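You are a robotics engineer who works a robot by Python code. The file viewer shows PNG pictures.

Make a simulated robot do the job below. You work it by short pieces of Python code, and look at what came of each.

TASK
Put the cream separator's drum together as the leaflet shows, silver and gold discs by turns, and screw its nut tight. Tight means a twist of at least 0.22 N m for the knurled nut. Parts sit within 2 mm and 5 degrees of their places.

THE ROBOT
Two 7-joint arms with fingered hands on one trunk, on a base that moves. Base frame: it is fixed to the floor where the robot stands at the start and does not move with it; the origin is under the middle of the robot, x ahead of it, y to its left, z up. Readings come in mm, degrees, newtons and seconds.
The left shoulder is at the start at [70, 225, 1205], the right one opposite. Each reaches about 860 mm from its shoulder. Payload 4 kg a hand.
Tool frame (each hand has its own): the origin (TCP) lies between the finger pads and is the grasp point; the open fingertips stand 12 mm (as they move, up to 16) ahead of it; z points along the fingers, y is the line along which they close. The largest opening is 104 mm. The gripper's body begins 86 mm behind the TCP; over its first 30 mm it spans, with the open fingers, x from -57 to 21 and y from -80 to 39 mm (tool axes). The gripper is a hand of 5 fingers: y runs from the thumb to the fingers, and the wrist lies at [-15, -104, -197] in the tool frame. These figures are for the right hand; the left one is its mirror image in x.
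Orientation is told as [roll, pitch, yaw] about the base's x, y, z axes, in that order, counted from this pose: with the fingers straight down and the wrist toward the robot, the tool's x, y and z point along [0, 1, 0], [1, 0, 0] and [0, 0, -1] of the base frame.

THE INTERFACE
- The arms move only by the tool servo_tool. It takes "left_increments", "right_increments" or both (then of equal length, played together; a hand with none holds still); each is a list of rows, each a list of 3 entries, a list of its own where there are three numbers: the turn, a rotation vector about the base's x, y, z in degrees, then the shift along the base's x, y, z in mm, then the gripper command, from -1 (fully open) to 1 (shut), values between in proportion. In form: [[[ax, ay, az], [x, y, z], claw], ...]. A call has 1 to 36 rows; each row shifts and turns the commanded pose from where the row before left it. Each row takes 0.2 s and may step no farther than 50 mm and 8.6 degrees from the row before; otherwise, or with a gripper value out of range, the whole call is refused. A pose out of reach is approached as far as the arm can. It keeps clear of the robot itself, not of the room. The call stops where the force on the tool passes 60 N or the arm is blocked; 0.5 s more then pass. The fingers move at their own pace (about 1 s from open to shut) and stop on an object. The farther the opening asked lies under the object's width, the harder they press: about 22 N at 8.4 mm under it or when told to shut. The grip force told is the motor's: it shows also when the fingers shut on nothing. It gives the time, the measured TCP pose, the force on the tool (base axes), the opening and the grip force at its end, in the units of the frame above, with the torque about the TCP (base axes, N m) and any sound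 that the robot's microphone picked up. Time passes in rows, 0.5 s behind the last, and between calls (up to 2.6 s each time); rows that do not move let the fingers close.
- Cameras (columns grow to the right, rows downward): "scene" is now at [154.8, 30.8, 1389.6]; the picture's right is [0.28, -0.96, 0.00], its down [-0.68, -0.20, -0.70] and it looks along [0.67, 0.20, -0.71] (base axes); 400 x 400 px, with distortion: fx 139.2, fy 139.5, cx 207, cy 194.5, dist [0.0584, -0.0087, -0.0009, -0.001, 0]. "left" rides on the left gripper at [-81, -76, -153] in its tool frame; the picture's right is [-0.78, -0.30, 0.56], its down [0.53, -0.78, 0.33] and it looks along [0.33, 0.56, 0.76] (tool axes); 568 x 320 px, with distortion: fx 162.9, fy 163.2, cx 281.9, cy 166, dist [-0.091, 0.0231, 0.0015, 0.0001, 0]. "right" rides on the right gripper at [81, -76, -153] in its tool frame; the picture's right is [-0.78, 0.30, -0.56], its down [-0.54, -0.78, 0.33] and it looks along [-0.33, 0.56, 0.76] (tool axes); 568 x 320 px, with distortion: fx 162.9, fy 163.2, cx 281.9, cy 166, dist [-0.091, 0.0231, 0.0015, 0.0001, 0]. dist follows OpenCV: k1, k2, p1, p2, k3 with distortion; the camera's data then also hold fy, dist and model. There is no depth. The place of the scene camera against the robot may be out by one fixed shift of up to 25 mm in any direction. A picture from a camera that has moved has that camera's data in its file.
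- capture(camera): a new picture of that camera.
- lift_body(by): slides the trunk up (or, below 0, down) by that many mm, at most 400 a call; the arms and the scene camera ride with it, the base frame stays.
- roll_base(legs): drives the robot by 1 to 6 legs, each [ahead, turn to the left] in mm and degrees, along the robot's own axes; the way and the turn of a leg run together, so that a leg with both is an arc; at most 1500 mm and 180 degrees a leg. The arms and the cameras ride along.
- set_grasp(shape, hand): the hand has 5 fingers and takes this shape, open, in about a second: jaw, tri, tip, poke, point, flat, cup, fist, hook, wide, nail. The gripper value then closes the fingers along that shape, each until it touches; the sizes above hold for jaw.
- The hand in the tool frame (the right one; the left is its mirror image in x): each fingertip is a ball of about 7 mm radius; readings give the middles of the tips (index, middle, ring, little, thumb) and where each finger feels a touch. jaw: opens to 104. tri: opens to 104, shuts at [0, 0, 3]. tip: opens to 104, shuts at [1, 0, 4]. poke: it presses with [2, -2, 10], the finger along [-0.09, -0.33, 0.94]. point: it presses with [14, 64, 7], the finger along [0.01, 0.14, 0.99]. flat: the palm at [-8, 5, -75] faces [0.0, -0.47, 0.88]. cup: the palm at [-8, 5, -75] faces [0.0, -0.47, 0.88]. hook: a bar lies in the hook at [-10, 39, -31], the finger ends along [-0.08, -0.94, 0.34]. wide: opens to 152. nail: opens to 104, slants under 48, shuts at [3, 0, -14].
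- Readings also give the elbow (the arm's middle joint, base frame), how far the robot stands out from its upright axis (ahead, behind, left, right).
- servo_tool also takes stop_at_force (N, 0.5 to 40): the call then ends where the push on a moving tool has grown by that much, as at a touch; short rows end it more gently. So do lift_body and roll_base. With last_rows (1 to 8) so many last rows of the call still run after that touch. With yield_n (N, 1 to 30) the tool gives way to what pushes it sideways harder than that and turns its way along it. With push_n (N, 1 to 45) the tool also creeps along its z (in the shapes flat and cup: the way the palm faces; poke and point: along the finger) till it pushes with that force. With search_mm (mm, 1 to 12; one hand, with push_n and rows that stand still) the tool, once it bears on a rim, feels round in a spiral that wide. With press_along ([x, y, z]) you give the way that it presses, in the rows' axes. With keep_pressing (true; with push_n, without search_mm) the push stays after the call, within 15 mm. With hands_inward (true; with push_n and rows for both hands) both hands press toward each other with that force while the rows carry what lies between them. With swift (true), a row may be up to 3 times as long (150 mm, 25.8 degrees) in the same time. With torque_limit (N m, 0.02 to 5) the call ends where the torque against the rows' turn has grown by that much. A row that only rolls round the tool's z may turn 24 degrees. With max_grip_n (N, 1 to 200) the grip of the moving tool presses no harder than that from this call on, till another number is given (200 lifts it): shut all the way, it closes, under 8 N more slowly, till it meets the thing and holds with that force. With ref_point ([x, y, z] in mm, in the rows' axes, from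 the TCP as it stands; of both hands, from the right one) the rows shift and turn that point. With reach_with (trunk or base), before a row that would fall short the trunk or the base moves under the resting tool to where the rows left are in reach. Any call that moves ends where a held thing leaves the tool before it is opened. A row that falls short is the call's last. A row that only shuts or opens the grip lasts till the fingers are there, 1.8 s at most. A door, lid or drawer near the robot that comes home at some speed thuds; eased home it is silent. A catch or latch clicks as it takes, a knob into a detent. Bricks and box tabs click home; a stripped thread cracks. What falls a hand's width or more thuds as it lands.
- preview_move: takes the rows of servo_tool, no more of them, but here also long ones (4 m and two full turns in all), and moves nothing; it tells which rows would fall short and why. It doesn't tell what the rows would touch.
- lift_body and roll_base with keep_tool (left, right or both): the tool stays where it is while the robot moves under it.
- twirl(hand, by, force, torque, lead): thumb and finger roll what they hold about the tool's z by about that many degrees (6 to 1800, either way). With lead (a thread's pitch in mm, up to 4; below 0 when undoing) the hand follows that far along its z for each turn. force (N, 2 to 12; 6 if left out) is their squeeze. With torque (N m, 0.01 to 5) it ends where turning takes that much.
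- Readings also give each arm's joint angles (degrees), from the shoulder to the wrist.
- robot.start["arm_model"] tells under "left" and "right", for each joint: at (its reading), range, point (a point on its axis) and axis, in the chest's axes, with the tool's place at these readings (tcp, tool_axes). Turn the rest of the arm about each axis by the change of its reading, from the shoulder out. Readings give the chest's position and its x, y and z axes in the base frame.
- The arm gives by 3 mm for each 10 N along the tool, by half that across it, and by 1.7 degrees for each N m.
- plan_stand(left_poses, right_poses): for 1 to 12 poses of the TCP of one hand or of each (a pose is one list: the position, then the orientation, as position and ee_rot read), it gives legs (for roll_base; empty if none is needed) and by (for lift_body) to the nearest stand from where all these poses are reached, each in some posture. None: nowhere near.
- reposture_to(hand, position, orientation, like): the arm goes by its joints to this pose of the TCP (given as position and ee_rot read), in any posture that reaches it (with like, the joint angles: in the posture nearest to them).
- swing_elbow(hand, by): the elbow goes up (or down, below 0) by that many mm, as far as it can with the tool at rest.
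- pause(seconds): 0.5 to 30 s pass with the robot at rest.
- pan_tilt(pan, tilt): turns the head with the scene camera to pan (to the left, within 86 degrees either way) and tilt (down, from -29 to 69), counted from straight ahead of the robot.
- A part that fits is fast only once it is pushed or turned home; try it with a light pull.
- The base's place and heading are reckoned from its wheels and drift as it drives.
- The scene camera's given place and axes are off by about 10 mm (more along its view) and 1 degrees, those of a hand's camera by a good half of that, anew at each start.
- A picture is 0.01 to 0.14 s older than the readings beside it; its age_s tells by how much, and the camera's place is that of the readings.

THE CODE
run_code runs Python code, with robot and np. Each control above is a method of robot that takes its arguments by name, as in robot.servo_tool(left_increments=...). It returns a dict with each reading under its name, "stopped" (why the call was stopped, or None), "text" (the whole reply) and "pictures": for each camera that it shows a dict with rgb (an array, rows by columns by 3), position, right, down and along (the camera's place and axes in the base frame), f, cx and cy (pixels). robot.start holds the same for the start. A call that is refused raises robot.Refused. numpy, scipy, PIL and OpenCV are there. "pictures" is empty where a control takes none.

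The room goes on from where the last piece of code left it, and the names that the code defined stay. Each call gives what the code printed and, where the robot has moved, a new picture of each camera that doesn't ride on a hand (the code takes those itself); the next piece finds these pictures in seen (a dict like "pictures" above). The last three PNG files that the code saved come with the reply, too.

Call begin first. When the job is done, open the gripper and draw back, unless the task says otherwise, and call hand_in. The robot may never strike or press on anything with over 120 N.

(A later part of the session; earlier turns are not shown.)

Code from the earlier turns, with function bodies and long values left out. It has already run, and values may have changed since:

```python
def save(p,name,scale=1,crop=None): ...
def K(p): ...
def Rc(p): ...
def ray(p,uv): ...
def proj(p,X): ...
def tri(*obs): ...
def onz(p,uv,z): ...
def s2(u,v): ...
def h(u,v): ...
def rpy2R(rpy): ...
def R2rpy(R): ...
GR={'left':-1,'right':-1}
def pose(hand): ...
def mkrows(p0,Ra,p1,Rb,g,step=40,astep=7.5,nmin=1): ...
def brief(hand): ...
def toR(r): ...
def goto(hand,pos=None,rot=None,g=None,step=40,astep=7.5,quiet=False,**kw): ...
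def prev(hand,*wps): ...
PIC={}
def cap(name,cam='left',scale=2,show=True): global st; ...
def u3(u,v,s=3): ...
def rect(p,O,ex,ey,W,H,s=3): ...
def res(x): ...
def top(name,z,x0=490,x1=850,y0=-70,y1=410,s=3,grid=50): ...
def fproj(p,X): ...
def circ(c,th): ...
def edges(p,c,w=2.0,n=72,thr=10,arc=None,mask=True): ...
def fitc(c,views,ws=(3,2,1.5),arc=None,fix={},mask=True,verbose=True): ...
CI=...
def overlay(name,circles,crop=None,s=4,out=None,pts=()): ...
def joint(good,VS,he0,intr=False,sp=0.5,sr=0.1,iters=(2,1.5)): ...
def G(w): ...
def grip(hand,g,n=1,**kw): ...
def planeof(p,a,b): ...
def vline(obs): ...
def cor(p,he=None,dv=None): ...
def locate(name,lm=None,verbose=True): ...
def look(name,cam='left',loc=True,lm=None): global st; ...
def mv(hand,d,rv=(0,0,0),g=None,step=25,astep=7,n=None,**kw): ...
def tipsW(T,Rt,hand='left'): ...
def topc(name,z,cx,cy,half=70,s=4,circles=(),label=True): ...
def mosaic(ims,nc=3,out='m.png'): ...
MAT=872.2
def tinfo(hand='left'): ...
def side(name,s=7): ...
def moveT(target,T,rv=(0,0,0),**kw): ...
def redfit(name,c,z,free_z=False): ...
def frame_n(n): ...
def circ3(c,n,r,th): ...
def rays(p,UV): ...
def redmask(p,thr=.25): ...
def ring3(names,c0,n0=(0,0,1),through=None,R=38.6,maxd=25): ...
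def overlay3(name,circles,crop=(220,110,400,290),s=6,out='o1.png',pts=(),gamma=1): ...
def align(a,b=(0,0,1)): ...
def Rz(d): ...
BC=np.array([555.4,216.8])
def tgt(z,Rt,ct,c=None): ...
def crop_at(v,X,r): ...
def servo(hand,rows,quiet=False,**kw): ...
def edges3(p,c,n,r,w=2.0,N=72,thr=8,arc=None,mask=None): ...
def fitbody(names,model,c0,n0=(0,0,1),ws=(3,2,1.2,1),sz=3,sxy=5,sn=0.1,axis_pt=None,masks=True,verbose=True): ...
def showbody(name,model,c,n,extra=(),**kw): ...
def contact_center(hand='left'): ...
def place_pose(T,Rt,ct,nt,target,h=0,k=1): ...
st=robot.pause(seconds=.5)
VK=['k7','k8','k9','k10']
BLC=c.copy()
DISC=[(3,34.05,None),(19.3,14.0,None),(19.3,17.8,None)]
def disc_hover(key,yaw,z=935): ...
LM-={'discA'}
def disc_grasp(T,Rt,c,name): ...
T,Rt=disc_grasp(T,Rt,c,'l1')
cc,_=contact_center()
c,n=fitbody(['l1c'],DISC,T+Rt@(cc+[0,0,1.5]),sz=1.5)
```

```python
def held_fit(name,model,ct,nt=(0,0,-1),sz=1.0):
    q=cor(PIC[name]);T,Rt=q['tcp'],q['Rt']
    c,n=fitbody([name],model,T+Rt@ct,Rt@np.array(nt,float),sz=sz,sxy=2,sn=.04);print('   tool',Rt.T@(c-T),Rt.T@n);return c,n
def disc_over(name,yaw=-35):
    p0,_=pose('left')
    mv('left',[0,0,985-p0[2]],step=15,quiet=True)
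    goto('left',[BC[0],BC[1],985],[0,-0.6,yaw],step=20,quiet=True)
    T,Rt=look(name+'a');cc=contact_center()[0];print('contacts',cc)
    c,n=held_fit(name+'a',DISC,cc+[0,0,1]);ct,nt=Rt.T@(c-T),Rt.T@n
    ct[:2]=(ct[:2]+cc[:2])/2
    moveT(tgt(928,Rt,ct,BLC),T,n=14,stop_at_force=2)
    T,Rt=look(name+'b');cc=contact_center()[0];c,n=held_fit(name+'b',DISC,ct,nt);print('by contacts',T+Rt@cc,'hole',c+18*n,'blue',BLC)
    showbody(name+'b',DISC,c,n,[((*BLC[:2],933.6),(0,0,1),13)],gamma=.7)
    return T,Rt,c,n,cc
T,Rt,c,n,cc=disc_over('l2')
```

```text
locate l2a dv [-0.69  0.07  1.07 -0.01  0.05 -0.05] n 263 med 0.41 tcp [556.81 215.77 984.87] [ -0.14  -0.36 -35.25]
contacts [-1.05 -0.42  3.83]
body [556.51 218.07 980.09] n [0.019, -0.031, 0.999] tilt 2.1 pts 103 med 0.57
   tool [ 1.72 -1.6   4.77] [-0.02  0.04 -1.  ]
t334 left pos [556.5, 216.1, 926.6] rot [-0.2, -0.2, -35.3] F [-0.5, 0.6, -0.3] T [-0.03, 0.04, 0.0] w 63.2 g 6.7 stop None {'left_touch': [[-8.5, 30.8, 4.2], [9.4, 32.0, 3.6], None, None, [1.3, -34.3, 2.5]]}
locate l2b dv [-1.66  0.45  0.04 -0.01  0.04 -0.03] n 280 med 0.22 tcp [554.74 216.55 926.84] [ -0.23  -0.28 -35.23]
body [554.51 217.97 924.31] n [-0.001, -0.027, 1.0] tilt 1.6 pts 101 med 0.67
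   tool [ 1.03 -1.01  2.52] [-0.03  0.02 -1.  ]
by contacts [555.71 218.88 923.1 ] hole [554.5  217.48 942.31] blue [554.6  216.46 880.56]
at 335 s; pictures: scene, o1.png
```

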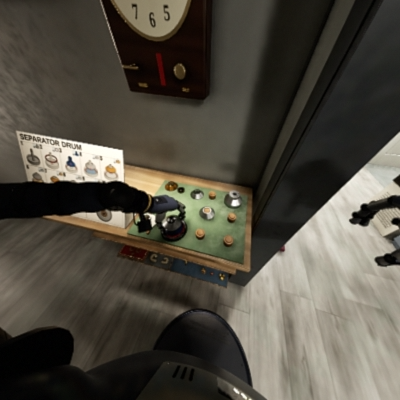

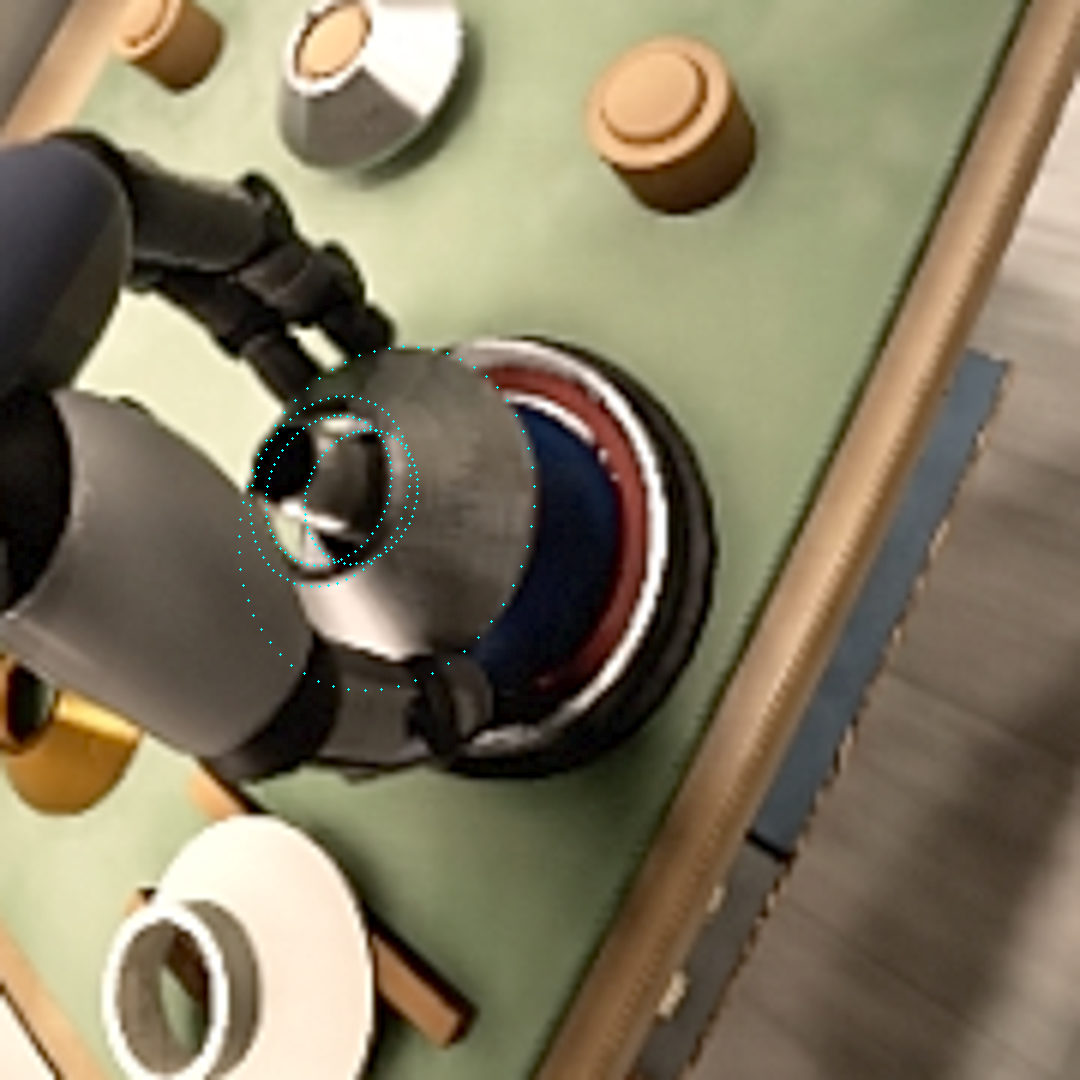

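```python
def disc_down(name,c,n,zmin=901):
    h_=c+18*n;mv('left',[BLC[0]-h_[0],BLC[1]-h_[1],-2],n=1,quiet=True)
    z=pose('left')[0][2];mv('left',[0,0,zmin-z],n=int(z-zmin),stop_at_force=1.5);tinfo()
    T,Rt=look(name);brief('left');overlay3(name,[],gamma=.7);return T,Rt
T,Rt=disc_down('l3',c,n,900)
```

```text
t341 left pos [556.3, 215.2, 902.1] rot [-0.2, -0.3, -35.2] F [0.0, -0.9, 1.1] T [0.01, -0.03, -0.02] w 63.3 g 6.0 stop stopped in row 24 (left hand): the force on the tool changed by as much as was asked; the commanded pose now lies on the row's line, as far along as the tool got {'left_touch': [[-7.6, 30.8, 3.7], [9.2, 31.9, 3.4], None, None, [-0.3, -36.0, 4.5]]}
  tips [[-8.7, 35.8, 3.8], [9.2, 36.7, 3.7], [25.0, -4.4, -65.8], [36.7, -4.7, -70.5], [1.1, -39.4, 2.2]] 
  touch [[-7.6, 30.8, 3.7], [9.2, 31.9, 3.4], None, None, [-0.3, -36.0, 4.5]]
locate l3 dv [-0.06  0.34  1.02  0.05 -0.05 -0.06] n 290 med 0.4 tcp [556.24 215.54 903.12] [ -0.13  -0.32 -35.26]
t341 left pos [556.3, 215.2, 902.1] rot [-0.2, -0.3, -35.2] F [-0.06, -0.61, -0.13] T [-0.03, 0.0, 0.01] w 63.3 g 6.0 stop None {'left_touch': [[-7.5, 30.8, 3.9], [9.2, 32.3, 4.1], None, None, [0.3, -35.7, 5.6]]}
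at 341 s; pictures: scene, o1.png
```

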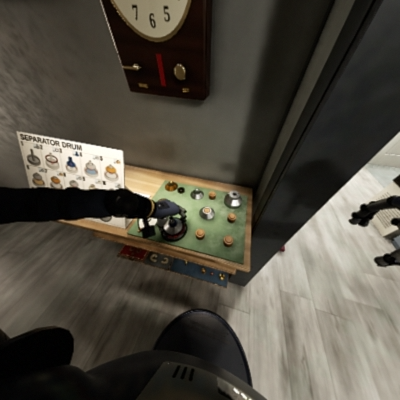

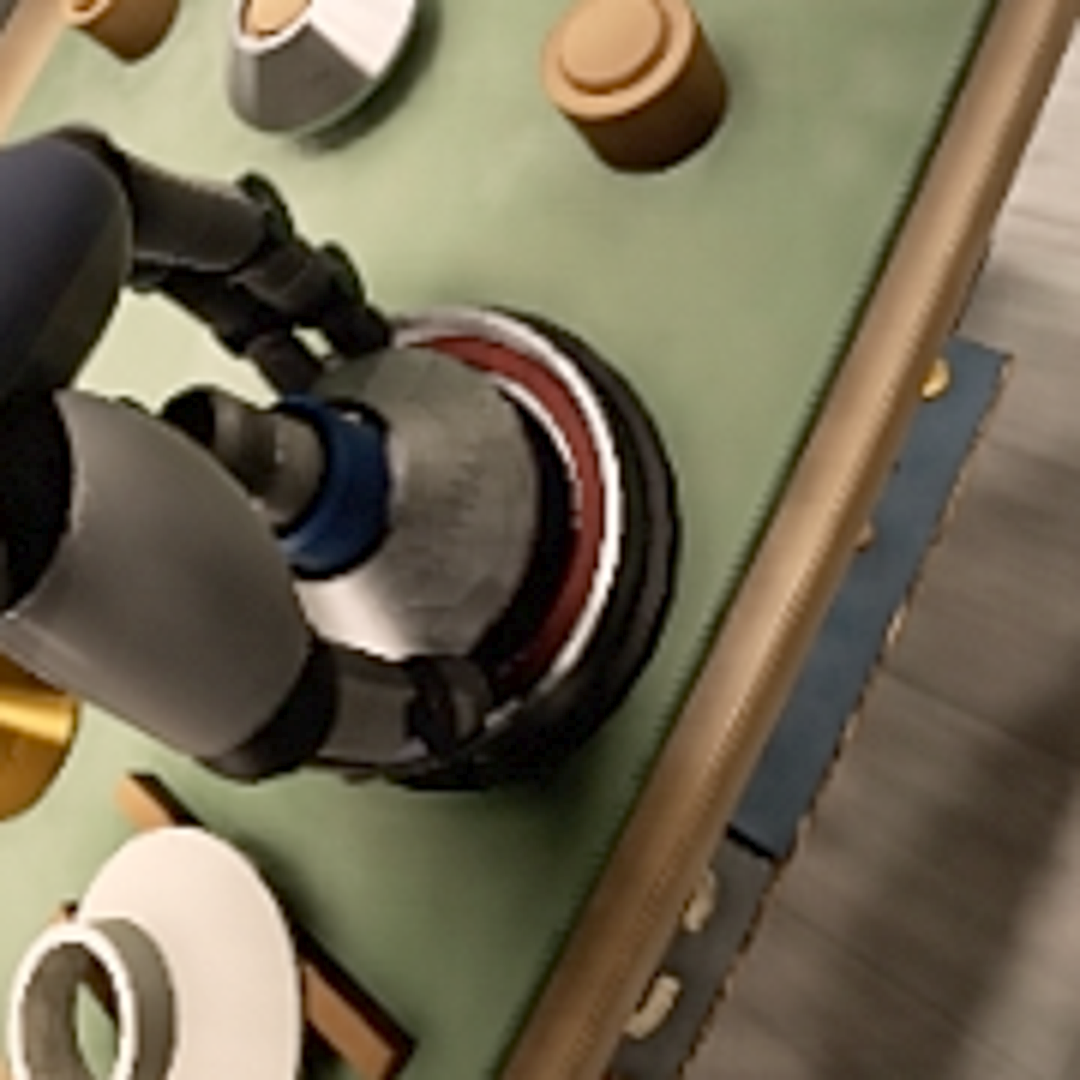

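```python
def disc_release(name,zguess,model=DISC):
    mv('left',[0,0,1.5],n=1,quiet=True)
    grip('left',G(80));robot.pause(seconds=.7)
    mv('left',[0,0,985-pose('left')[0][2]],step=15,max_grip_n=200,quiet=True)
    look(name+'a')
    goto('left',[600,270,1000],[0,-28,-20],quiet=True);look(name+'b')
    goto('left',[640,275,1000],[0,0,-10],quiet=True);look(name+'c')
    V=[name+k for k in 'abc']
    c,n=fitbody(V,model,(*BLC[:2],zguess),sz=4)
    mosaic([showbody(v,model,c,n,crop=crop_at(v,(*BC,910),50),s=5,out=None,gamma=.7) for v in V],3)
    return c,n
CI['pegA']=np.array([558.6,108.5,899.0,16.5]);
c,n=disc_release('l4',884)
CI['pegA']=fitc(CI['pegA'],['l4a','l4b','l4c']);LM|={'pegA'}
```

```text
locate l4a dv [ 0.23 -1.08  1.17 -0.11  0.01  0.03] n 267 med 0.43 tcp [556.13 215.32 987.27] [ -0.3   -0.35 -35.17]
locate l4b dv [-0.32  1.51 -0.15  0.06  0.    0.06] n 383 med 0.42 tcp [ 598.78  271.51 1001.55] [ -0.14 -27.98 -19.87]
locate l4c dv [-0.24 -1.03 -0.54  0.07  0.01 -0.06] n 395 med 0.22 tcp [641.36 271.87 997.86] [ 0.16 -0.18 -9.96]
body [554.14 215.21 885.9 ] n [0.002, 0.041, 0.999] tilt 2.4 pts 394 med 0.64
[558.57 108.7  899.22  16.54] n 216 med 0.12
at 351 s; pictures: scene, m.png
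```

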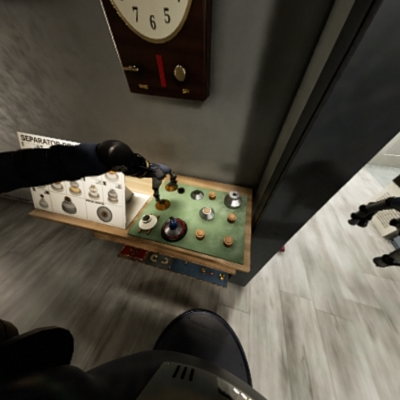

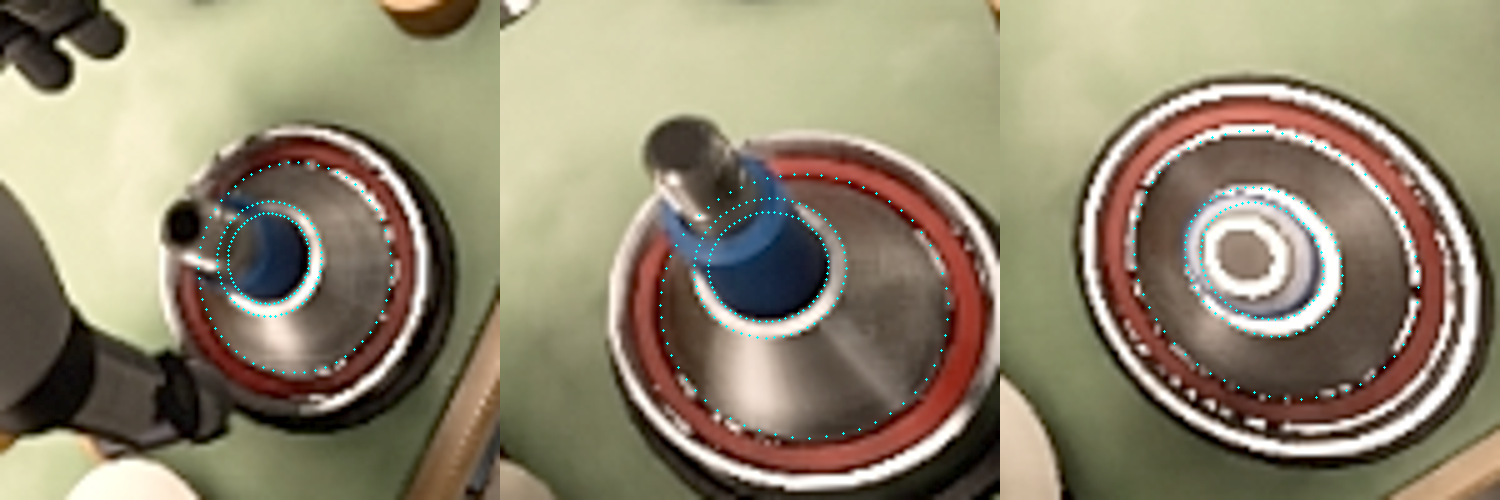

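```python
VA=['c0','c4','d1','d2','e0','e1','d6','j4','j5','k8','k9','k10','l4b','l4c','d4','c5']
cB=CI['discB']
for nm,c0,arc in (('rim near',(cB[0],cB[1],885,34),60),('rim far',(cB[0],cB[1],886,34),-60),('rim side',(cB[0],cB[1],886,34),None),('hole',(cB[0],cB[1],903,14),None),('flange',(cB[0],cB[1],903,17.8),None)):
    print(nm,end=' ');fitc(c0,VA,ws=(1.5,1,1),arc=arc,fix={0:cB[0],1:cB[1]})
goto('left',[640,160,990],[0,-5,0],quiet=True);look('l4d')
goto('left',[560,150,1000],[0,0,-40],quiet=True);look('l4e')
goto('left',[640,300,985],[0,0,-30],quiet=True);look('l4f')
V=['l4'+k for k in 'abcdef']
c,n=fitbody(V,DISC,c,sz=4)
fitbody(V,DISC[1:],c,sz=4);fitbody(V,DISC[:1],c,sz=4)
mosaic([showbody(v,DISC,c,n,crop=crop_at(v,(*BC,910),50),s=5,out=None,gamma=.7) for v in V],3)
```

```text
rim near [664.63 112.02 885.68  33.89] n 1081 med 0.24
rim far [664.63 112.02 886.34  34.09] n 908 med 0.13
rim side [664.63 112.02 886.24  34.04] n 1003 med 0.13
hole [664.63 112.02 903.45  14.25] n 1097 med 0.13
flange [664.63 112.02 903.2   17.82] n 934 med 0.13
locate l4d dv [-0.51 -0.55 -0.62  0.01  0.11  0.03] n 383 med 0.39 tcp [637.89 157.55 988.38] [ 0.01 -4.89 -0.07]
locate l4e dv [-0.52  0.71  0.39  0.04  0.04  0.01] n 314 med 0.23 tcp [561.18 154.51 998.79] [ -0.1    0.06 -39.99]
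locate l4f dv [-0.88  0.41 -0.79  0.07  0.06 -0.12] n 460 med 0.4 tcp [638.32 299.71 985.11] [  0.13   0.29 -30.22]
body [554.16 215.66 885.21] n [0.016, 0.019, 1.0] tilt 1.4 pts 736 med 0.63
body [554.75 215.76 885.23] n [-0.011, 0.013, 1.0] tilt 1.0 pts 411 med 0.61
body [554.03 215.27 887.8 ] n [-0.085, 0.033, 0.996] tilt 5.2 pts 335 med 0.80
at 356 s; pictures: scene, m.png
```

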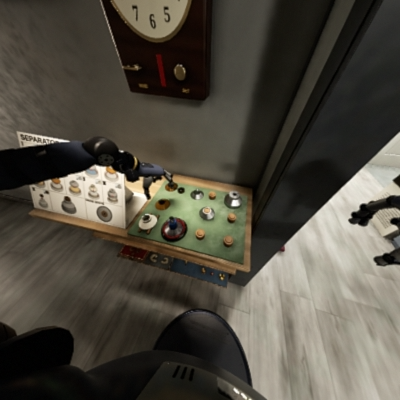

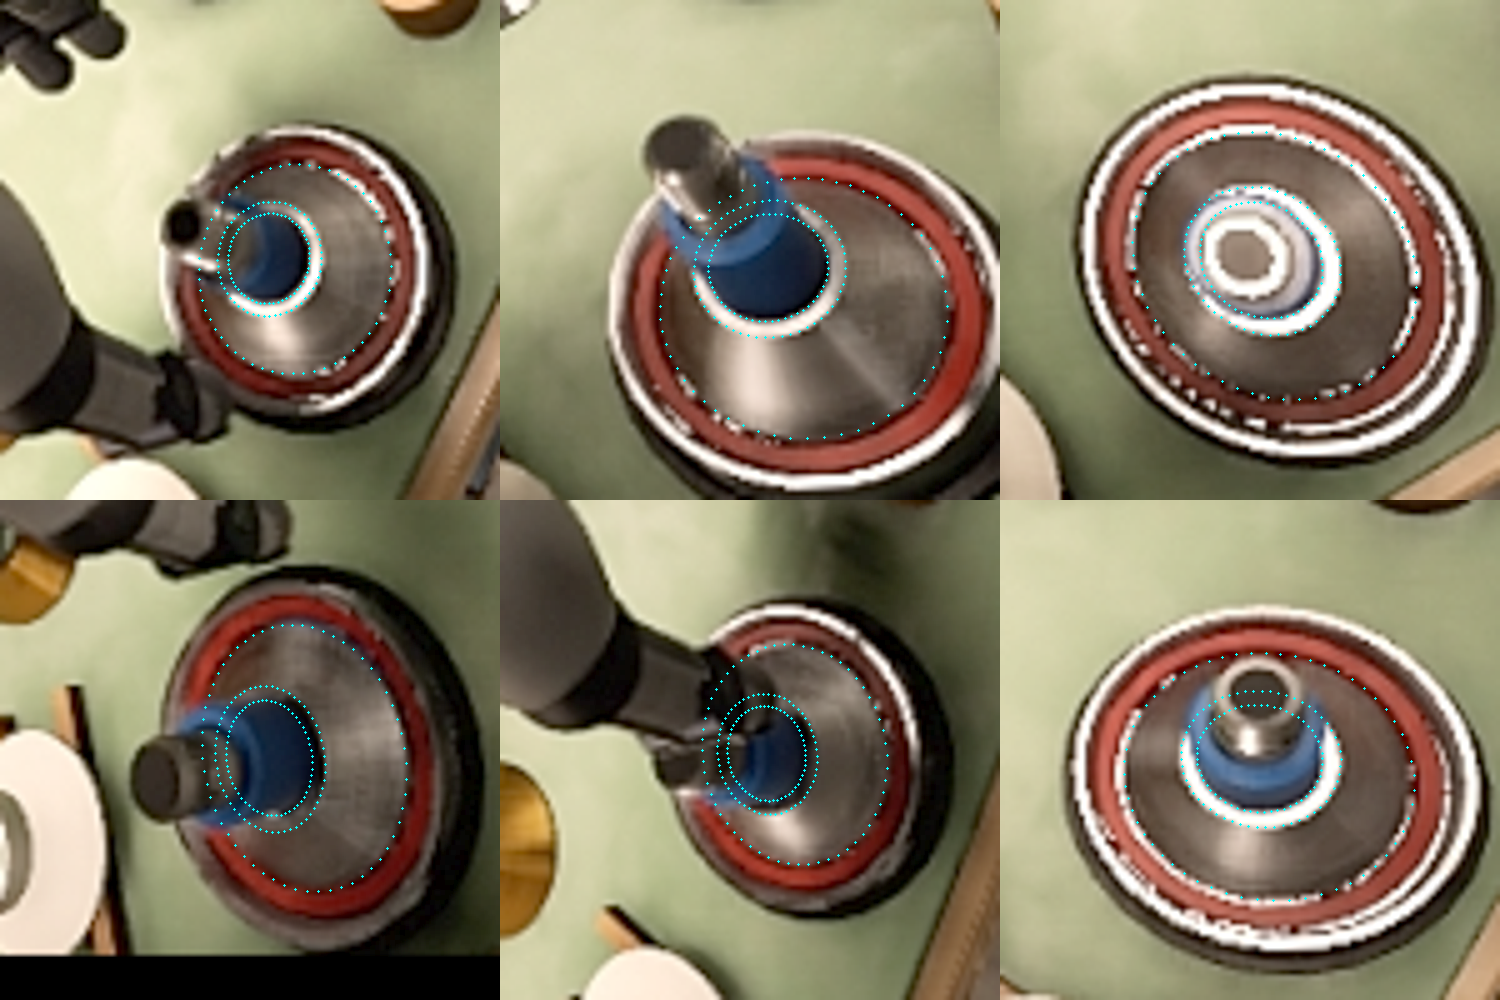

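```python
DISC=[(2.3,34.05,None),(19.3,14.2,None),(19.3,17.8,None)]
STACK=[c.copy()]
LEAF=np.array([[512,412,864],[662,416,1130.]])
def clear_leaf(hand='left'):
    T,R=pose(hand);W=T+R@[15,-104,-197];E=np.array(st[hand+'_elbow']);B=T+R@[15,-25,-110]
    A=np.r_[W+np.linspace(0,1,20)[:,None]*(E-W),W+np.linspace(0,1,8)[:,None]*(B-W)]
    P=(LEAF[0]+np.linspace(0,1,30)[:,None]*(LEAF[1]-LEAF[0]))[:,None]+np.linspace(0,420,22)[None,:,None]*np.array([0,1,0]);P=P.reshape(-1,3)
    return round(float(np.sqrt(((A[:,None]-P[None])**2).sum(-1)).min()))
goto('left',[660,310,975],[0,0,20],quiet=True)
st=robot.set_grasp(shape='poke',hand='left');GR['left']=-1;tinfo();print(clear_leaf(),st['left_elbow'])
goto('left',[660,323,925],[0,0,20],step=15);print(clear_leaf());tinfo()
LM-={'gold1'}
T,Rt=look('m0');c,n=fitbody(['m0','l4c'],DISC,(659.8,323.5,872.2),sz=.3,sn=.003)
showbody('m0',DISC,c,n,gamma=.7,pts=tipsW(T,Rt))
```

```text
tips [[-2.8, 6.9, 5.3], [8.3, -2.7, -44.6], [25.0, -7.0, -51.1], [37.2, -7.4, -57.3], [-9.6, 1.0, -39.7]] 
  touch None
100 [354.1, 523.4, 1183.0]
t362 left pos [660.4, 322.6, 925.9] rot [0.1, 0.1, 20.1] F [-0.1, -0.6, 0.0] T [0.0, -0.03, -0.01] w 0.0 g 0.2 stop None {}
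89
  tips [[-2.1, 0.0, 3.7], [9.6, -4.0, -46.7], [24.0, -7.0, -54.8], [37.4, -7.8, -61.7], [-5.9, -3.5, -40.9]] 
  touch None
locate m0 dv [-0.23 -1.34  0.09  0.04  0.05  0.  ] n 230 med 0.49 tcp [660.07 321.36 925.89] [ 0.15  0.13 20.1 ]
body [660.03 323.66 872.35] n [-0.001, -0.001, 1.0] tilt 0.1 pts 262 med 0.63
at 362 s; pictures: scene, o1.png
```

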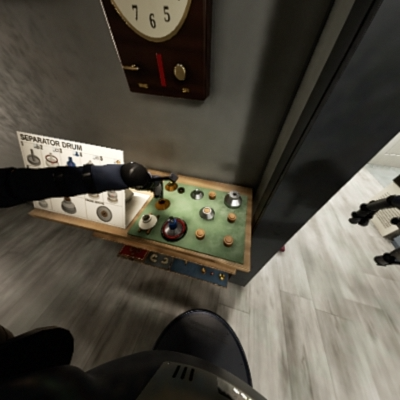

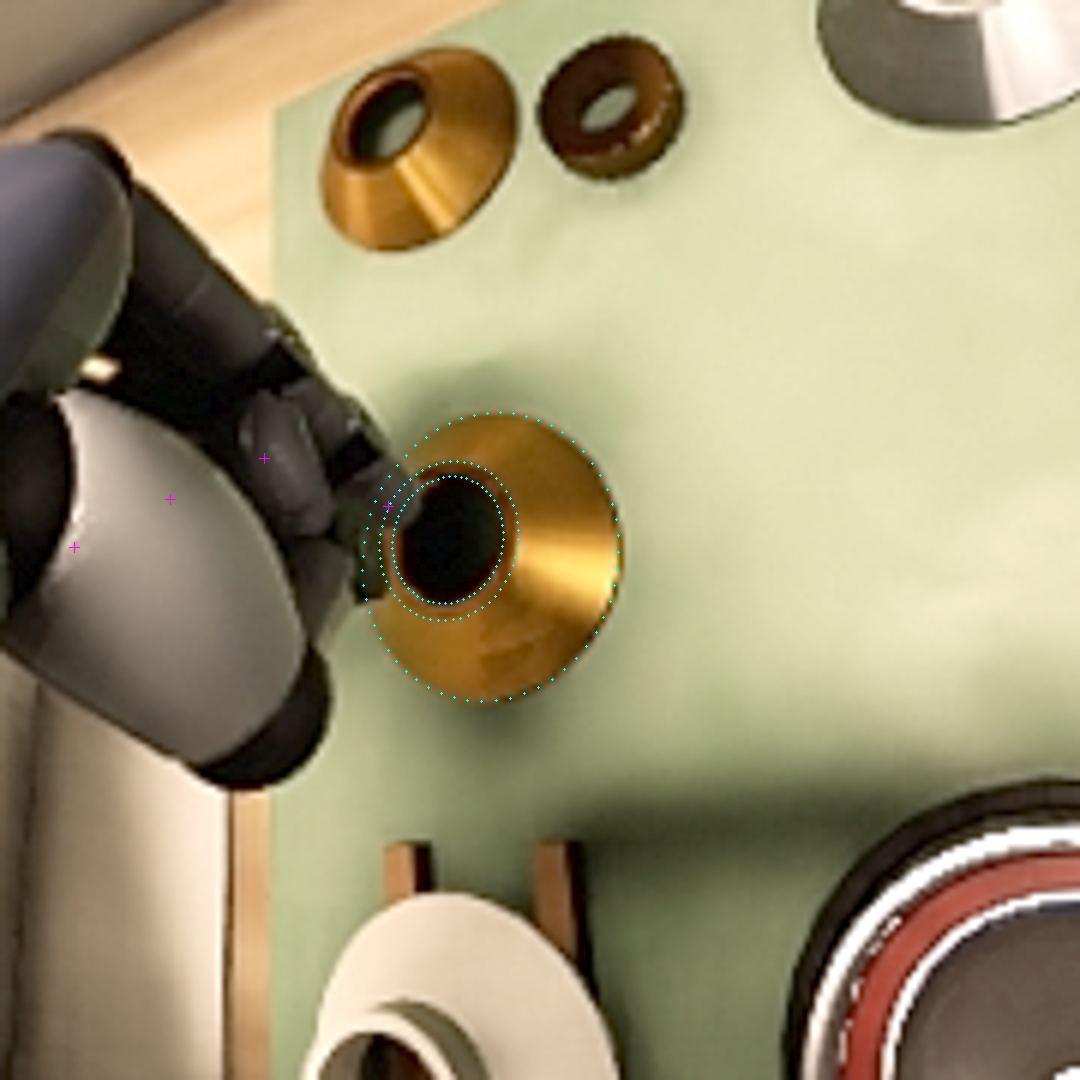

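```python
moveT(tgt(888,Rt,np.array([-2,2,0]),c),T,n=12,stop_at_force=1.5)
mv('left',[8,-110,0],n=28,stop_at_force=4);tinfo()
mv('left',[0,4,0],n=1,quiet=True)
mv('left',[0,0,60],step=10)
T,Rt=look('m1');g=pose('left')[0]
c,n=fitbody(['m1'],DISC,(g[0],g[1]+2,872.2),sz=.3,sn=.003,ws=(5,3,2,1))
showbody('m1',DISC,c,n,gamma=.7)
```

```text
t365 left pos [659.9, 326.6, 886.2] rot [0.1, 0.1, 20.1] F [0.5, -0.7, 0.2] T [-0.03, 0.03, 0.01] w 0.0 g 0.1 stop None {}
t371 left pos [665.6, 217.5, 886.2] rot [0.1, 0.1, 20.1] F [0.1, 0.1, 0.3] T [-0.01, 0.02, 0.01] w 0.0 g 0.0 stop None {}
  tips [[-1.8, 1.0, 3.5], [9.6, -4.0, -46.7], [24.0, -7.0, -54.8], [37.4, -7.8, -61.7], [-5.9, -3.5, -40.9]] 
  touch None
t373 left pos [666.4, 221.7, 946.5] rot [0.1, 0.1, 20.1] F [0.2, 0.1, -0.4] T [0.01, -0.03, -0.04] w 0.0 g 0.0 stop None {}
locate m1 dv [ 1.18  0.51 -0.26  0.07  0.05  0.  ] n 325 med 0.46 tcp [667.48 222.01 946.14] [ 0.18  0.12 20.1 ]
body [671.7  223.8  872.17] n [0.0, -0.0, 1.0] tilt 0.0 pts 153 med 0.48
at 374 s; pictures: scene, o1.png
```

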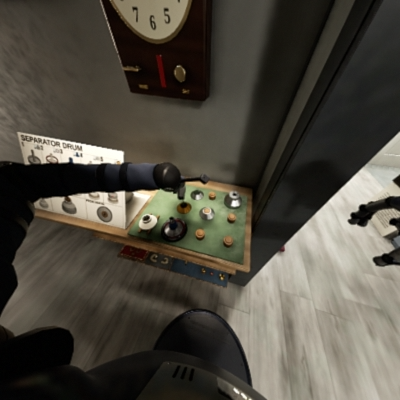

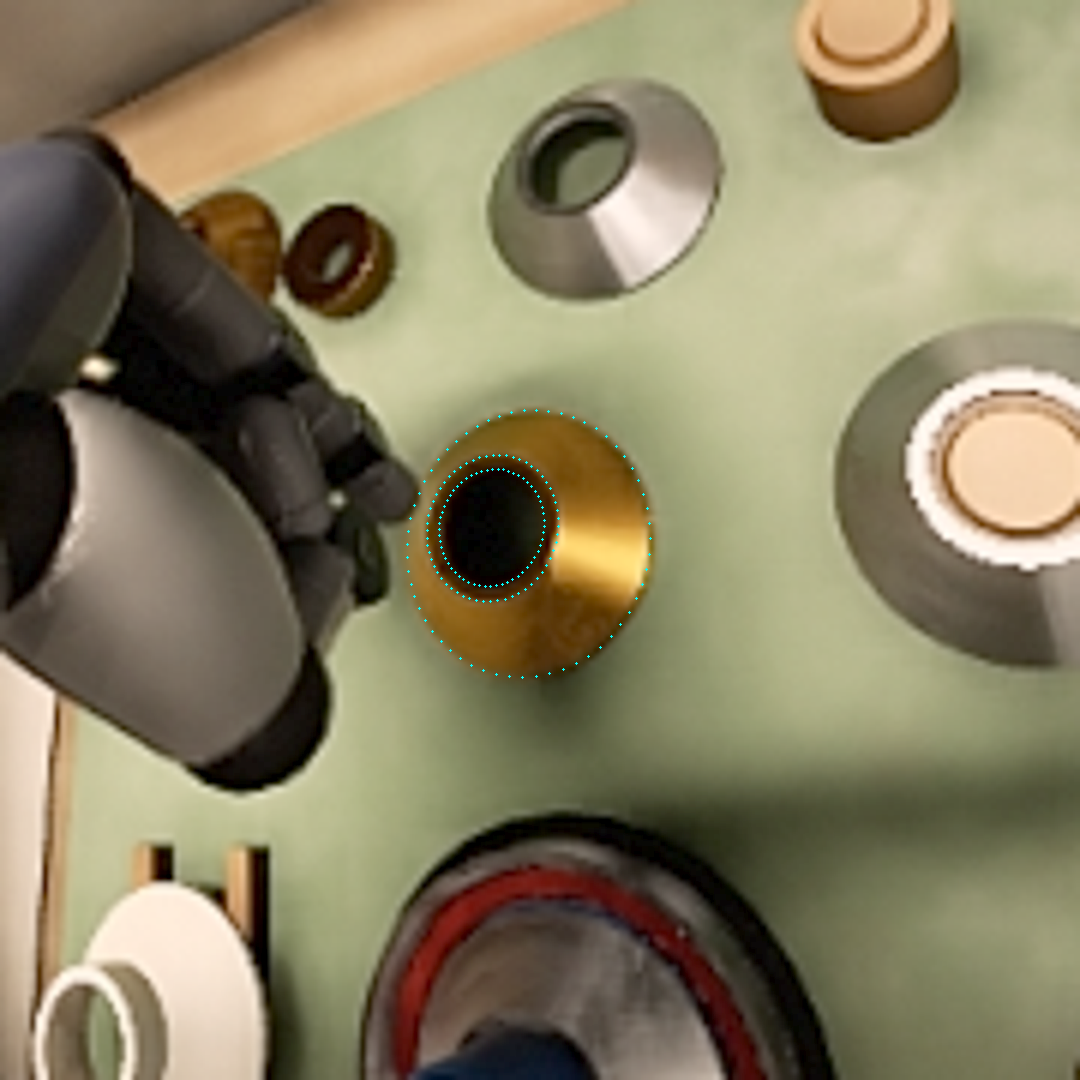

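```python
GD=c.copy()
def wall_target(c,R,r=5.8,h=13.5):
    yh=R[:,1].copy();yh[2]=0;yh/=np.linalg.norm(yh)
    return np.array([c[0],c[1],MAT+h])-yh*r-R@IDX
mv('left',[0,0,25],quiet=True)
st=robot.set_grasp(shape='tip',hand='left');GR['left']=-1
grip('left',G(9));st=robot.pause(seconds=1);tinfo()
IDX=np.array([-0.6,11.4,4.0]);Rw=rpy2R([0,28,-20])
Tw=wall_target(GD,Rw);print(Tw)
prev('left',(Tw+[0,0,70],Rw),(Tw,Rw),(Tw+[0,0,70],Rw),(Tw+[-113,-115,70],Rw),(Tw+[-113,-115,20],Rw))
goto('left',Tw+[0,0,70],Rw,astep=5,quiet=True)
goto('left',Tw+[0,0,22],Rw,step=12);print(st['left_joint angles'],st['left_elbow'],clear_leaf())
T,Rt=look('m2');tinfo()
c,n=fitbody(['m2'],DISC,GD,sz=.3,sn=.003)
showbody('m2',DISC,c,n,gamma=.6,pts=tipsW(T,Rt),crop=(240,140,350,250),s=9)
```

```text
tips [[-0.7, 11.0, 4.2], [9.5, -3.6, -46.6], [24.9, -6.4, -55.2], [35.9, -8.6, -60.5], [-0.2, -13.3, 4.1]] 
  touch None
[658.76 229.15 894.58]
every row is in reach
left fingertips at the last pose, as now bent (base frame): [[554.0, 110.0, 906.0], [568.0, 115.0, 958.0], [575.0, 130.0, 966.0], [580.0, 140.0, 972.0], [535.0, 118.0, 917.0]]
t383 left pos [657.9, 228.2, 914.1] rot [0.1, 28.1, -19.9] F [0.1, 0.2, 1.1] T [-0.01, -0.02, 0.04] w 7.8 g 0.1 stop None {}
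[76.4, 49.0, -83.4, 98.1, 76.3, -79.9, 29.1] [444.7, 463.2, 1153.7] 118
locate m2 dv [-0.84 -0.03  1.76 -0.13 -0.1  -0.07] n 330 med 0.41 tcp [657.16 227.87 916.26] [  0.01  27.96 -20.01]
  tips [[-0.7, 11.0, 4.2], [9.5, -3.6, -46.6], [24.9, -6.4, -55.2], [35.9, -8.6, -60.5], [-0.2, -13.3, 4.1]] 
  touch None
body [671.7  223.58 872.21] n [-0.001, 0.001, 1.0] tilt 0.1 pts 133 med 0.44
at 383 s; pictures: scene, o1.png
```

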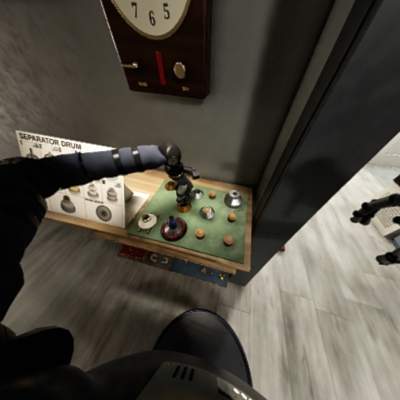

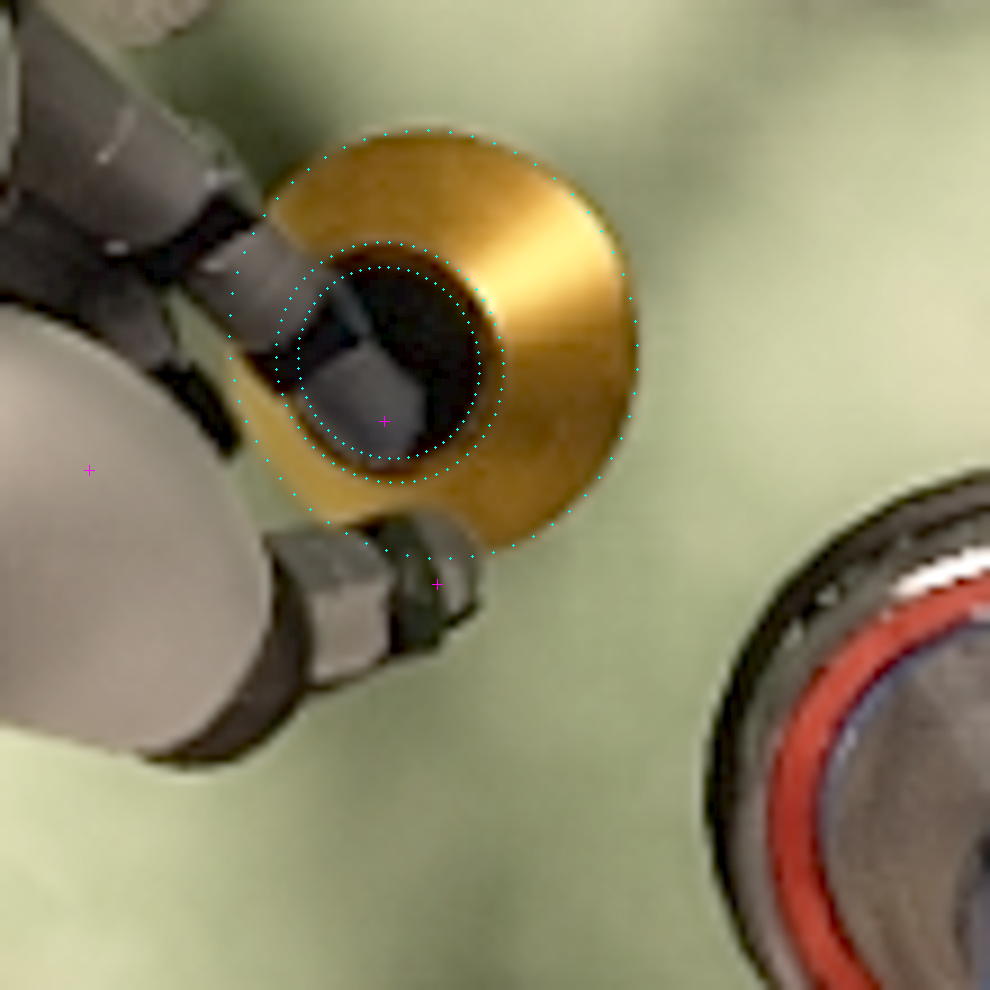

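```python
GD=c.copy();Tw=wall_target(GD,Rt)
moveT(Tw+[0,0,9],T,n=5,stop_at_force=1.2)
T,Rt=look('m3')
moveT(Tw,T,n=9,stop_at_force=1.2)
T,Rt=look('m4');brief('left');tinfo()
c,n=fitbody(['m4'],DISC,GD,sz=.3,sn=.003)
def rel(c,T,Rt):
    yh=Rt[:,1].copy();yh[2]=0;yh/=np.linalg.norm(yh);xh=np.cross([0,0,1],yh)
    for k in (0,4):
        v=T+Rt@np.array(st['left_fingertips'][k])-c;print('   tip',k,'r %.1f lat %.1f h %.1f'%(-v@yh,v@xh,v[2]))
rel(c,T,Rt)
showbody('m4',DISC,c,n,gamma=.6,pts=tipsW(T,Rt),crop=(240,140,350,250),s=9)
```

```text
t385 left pos [660.0, 231.7, 901.9] rot [0.1, 28.1, -19.9] F [-0.4, -0.5, -0.6] T [0.0, 0.03, 0.01] w 7.8 g 0.1 stop None {}
locate m3 dv [-0.58  0.81  1.28 -0.08 -0.11 -0.12] n 298 med 0.43 tcp [659.52 232.41 903.18] [  0.06  27.97 -20.04]
t387 left pos [660.4, 227.1, 897.6] rot [0.1, 28.1, -19.9] F [-0.8, 0.5, 0.1] T [-0.02, 0.01, -0.01] w 5.9 g 0.0 stop stopped in row 7 (left hand): the force on the tool changed by as much as was asked; the commanded pose now lies on the row's line, as far along as the tool got {'left_touch': [[-1.6, 25.4, -11.1], None, None, None, None]}
locate m4 dv [-0.68  1.2   0.92 -0.09 -0.13 -0.11] n 291 med 0.43 tcp [659.72 228.1  898.62] [  0.05  27.95 -20.03]
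t388 left pos [660.4, 226.9, 897.7] rot [0.1, 28.1, -19.9] F [-0.76, 0.12, 0.09] T [0.0, 0.02, 0.02] w 6.3 g 0.1 stop None {'left_touch': [[-0.7, 26.2, -11.6], None, None, None, None]}
  tips [[-1.4, 12.0, 4.2], [9.5, -3.6, -46.6], [24.9, -6.4, -55.2], [35.9, -8.6, -60.5], [-0.2, -13.3, 4.1]] 
  touch [[-0.7, 26.2, -11.6], None, None, None, None]
body [672.18 223.13 872.26] n [-0.0, 0.002, 1.0] tilt 0.1 pts 138 med 0.62
   tip 0 r 4.8 lat -1.0 h 17.0
   tip 4 r 27.1 lat 0.2 h 29.0
at 388 s; pictures: scene, o1.png
```

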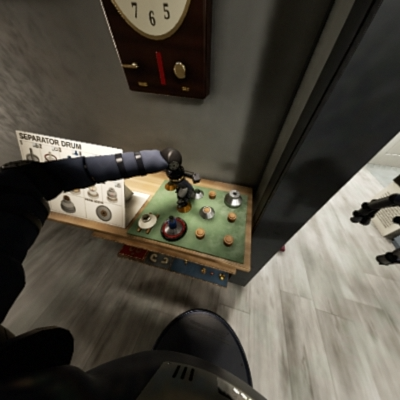

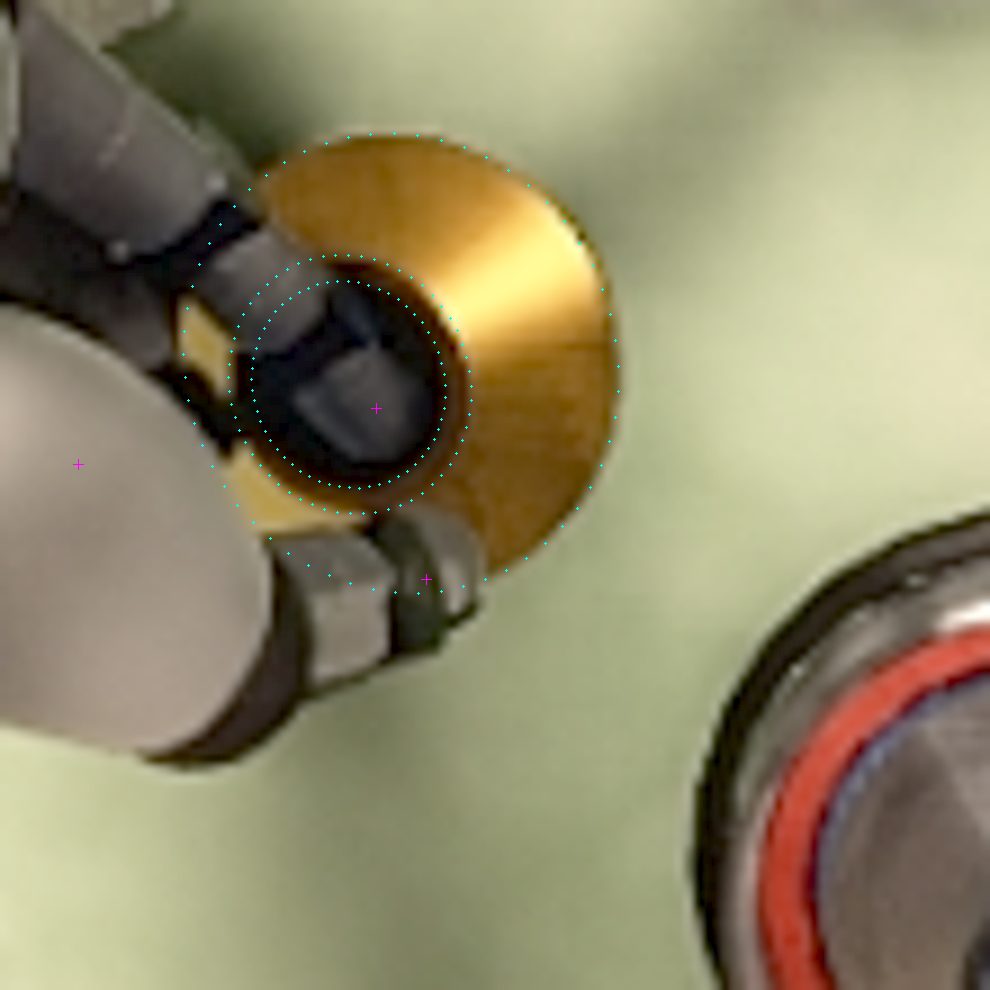

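```python
yh=Rt[:,1].copy();yh[2]=0;yh/=np.linalg.norm(yh);xh=np.cross([0,0,1],yh)
mv('left',-2.2*yh+0.7*xh,n=2);tinfo()
mv('left',[0,0,-3],n=6,stop_at_force=1.5)
T,Rt=look('m5');brief('left');tinfo()
c,n=fitbody(['m5'],DISC,c,sz=.3,sn=.003);rel(c,T,Rt)
showbody('m5',DISC,c,n,gamma=.6,pts=tipsW(T,Rt),crop=(240,140,350,250),s=9)
```

```text
t388 left pos [657.2, 229.7, 898.5] rot [0.1, 28.1, -19.9] F [0.1, 0.1, -0.3] T [0.0, 0.0, 0.03] w 7.5 g 0.0 stop None {}
  tips [[-1.4, 12.0, 4.2], [9.5, -3.6, -46.6], [24.9, -6.4, -55.2], [35.9, -8.6, -60.5], [-0.2, -13.3, 4.1]] 
  touch None
t390 left pos [657.9, 229.8, 895.1] rot [0.1, 28.1, -19.9] F [-0.1, 0.2, 0.4] T [-0.01, 0.01, 0.04] w 7.1 g 0.1 stop None {'left_touch': [[-2.1, 26.2, -13.5], None, None, None, None]}
locate m5 dv [-0.68  0.17  0.   -0.07 -0.11 -0.06] n 280 med 0.4 tcp [657.22 229.87 895.  ] [ -0.03  27.87 -20.08]
t390 left pos [657.9, 229.7, 895.0] rot [0.0, 28.0, -20.0] F [-0.29, 0.42, 0.55] T [-0.02, -0.01, 0.02] w 7.0 g 0.2 stop None {'left_touch': [[-2.0, 27.0, -12.7], None, None, None, None]}
  tips [[-0.8, 10.6, 3.8], [9.5, -3.6, -46.6], [24.9, -6.4, -55.2], [35.9, -8.6, -60.5], [-0.2, -13.3, 4.1]] 
  touch [[-2.0, 27.0, -12.7], None, None, None, None]
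body [672.23 223.18 872.41] n [-0.0, 0.001, 1.0] tilt 0.1 pts 123 med 0.49
   tip 0 r 8.8 lat 0.3 h 14.3
   tip 4 r 30.1 lat 0.9 h 25.2
at 390 s; pictures: scene, o1.png
```

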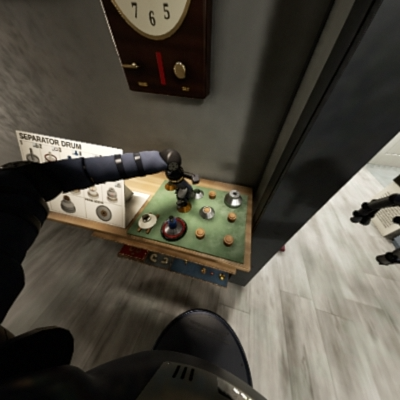

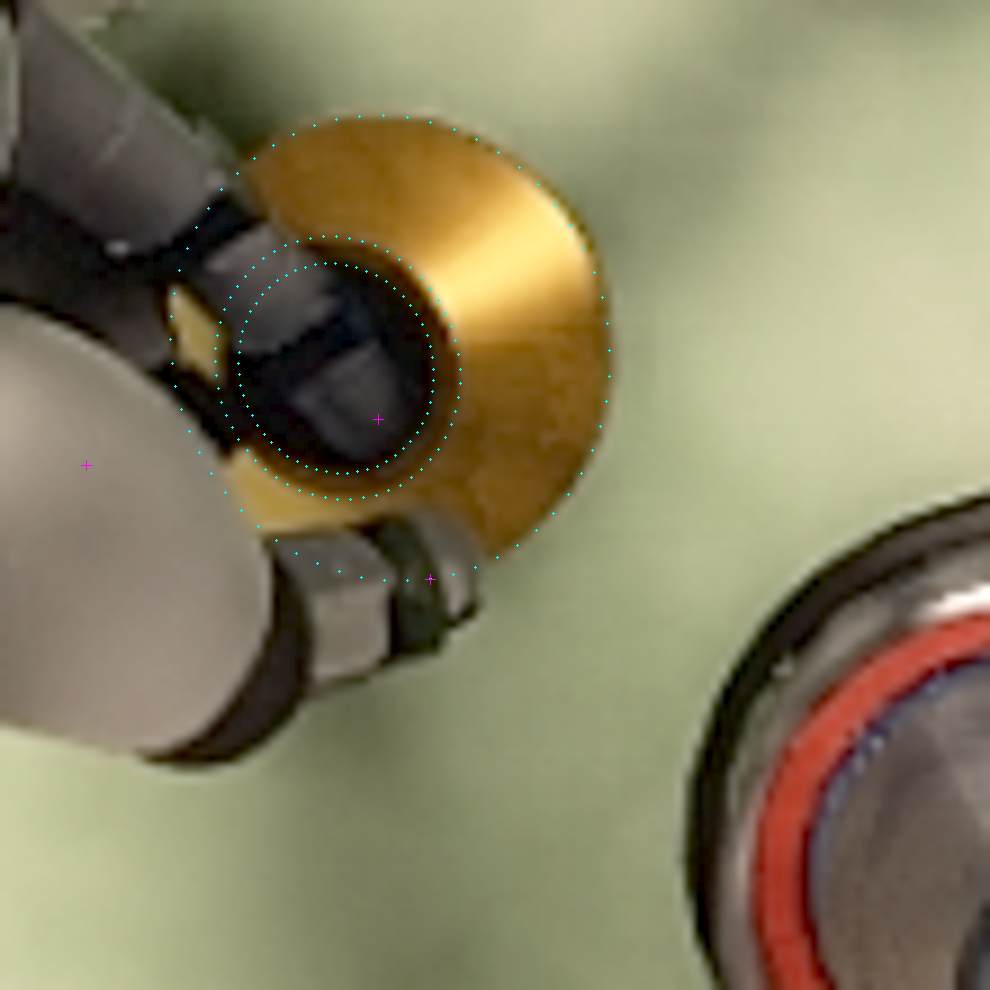

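```python
grip('left',1,max_grip_n=6);st=robot.pause(seconds=.7);brief('left');tinfo()
mv('left',[0,0,8],n=4);tinfo()
T,Rt=look('m6');brief('left')
c2,n2=fitbody(['m6'],DISC,c+[-2,1,8],sz=4,sn=.2,ws=(5,3,2,1));rel(c2,T,Rt)
showbody('m6',DISC,c2,n2,gamma=.6,pts=tipsW(T,Rt),crop=(240,140,350,250),s=9)
```

```text
t392 left pos [660.0, 228.9, 897.7] rot [0.2, 27.9, -19.9] F [2.01, -0.6, 5.12] T [0.03, 0.0, 0.02] w 0.2 g 4.8 stop None {'left_touch': [[-2.2, -1.2, 7.1], None, None, None, [0.0, -1.0, 6.5]]}
  tips [[-2.5, 2.1, 4.0], [9.1, -2.7, -56.0], [24.8, -7.4, -61.9], [36.0, -6.7, -68.5], [0.0, -4.4, 2.3]] 
  touch [[-2.2, -1.2, 7.1], None, None, None, [0.0, -1.0, 6.5]]
t394 left pos [657.8, 228.8, 902.2] rot [0.1, 28.1, -19.9] F [0.5, 0.7, -0.5] T [0.01, 0.0, 0.0] w 0.2 g 5.8 stop None {}
  tips [[-2.5, 2.1, 4.0], [8.9, -3.8, -56.8], [24.4, -3.7, -64.1], [37.0, -6.0, -69.4], [0.3, -4.1, 2.3]] 
  touch None
locate m6 dv [-1.41  0.16 -0.26 -0.13 -0.08 -0.07] n 306 med 0.43 tcp [656.59 228.76 901.94] [ -0.01  27.88 -20.12]
t394 left pos [658.0, 228.6, 902.2] rot [0.1, 28.0, -20.0] F [-0.11, 0.04, 0.05] T [0.01, 0.03, 0.0] w 0.2 g 6.4 stop None {}
body [667.23 224.51 872.94] n [-0.012, 0.003, 1.0] tilt 0.7 pts 134 med 0.60
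   tip 0 r 11.5 lat -2.2 h 24.5
   tip 4 r 16.1 lat 0.6 h 28.9
at 394 s; pictures: scene, o1.png
```

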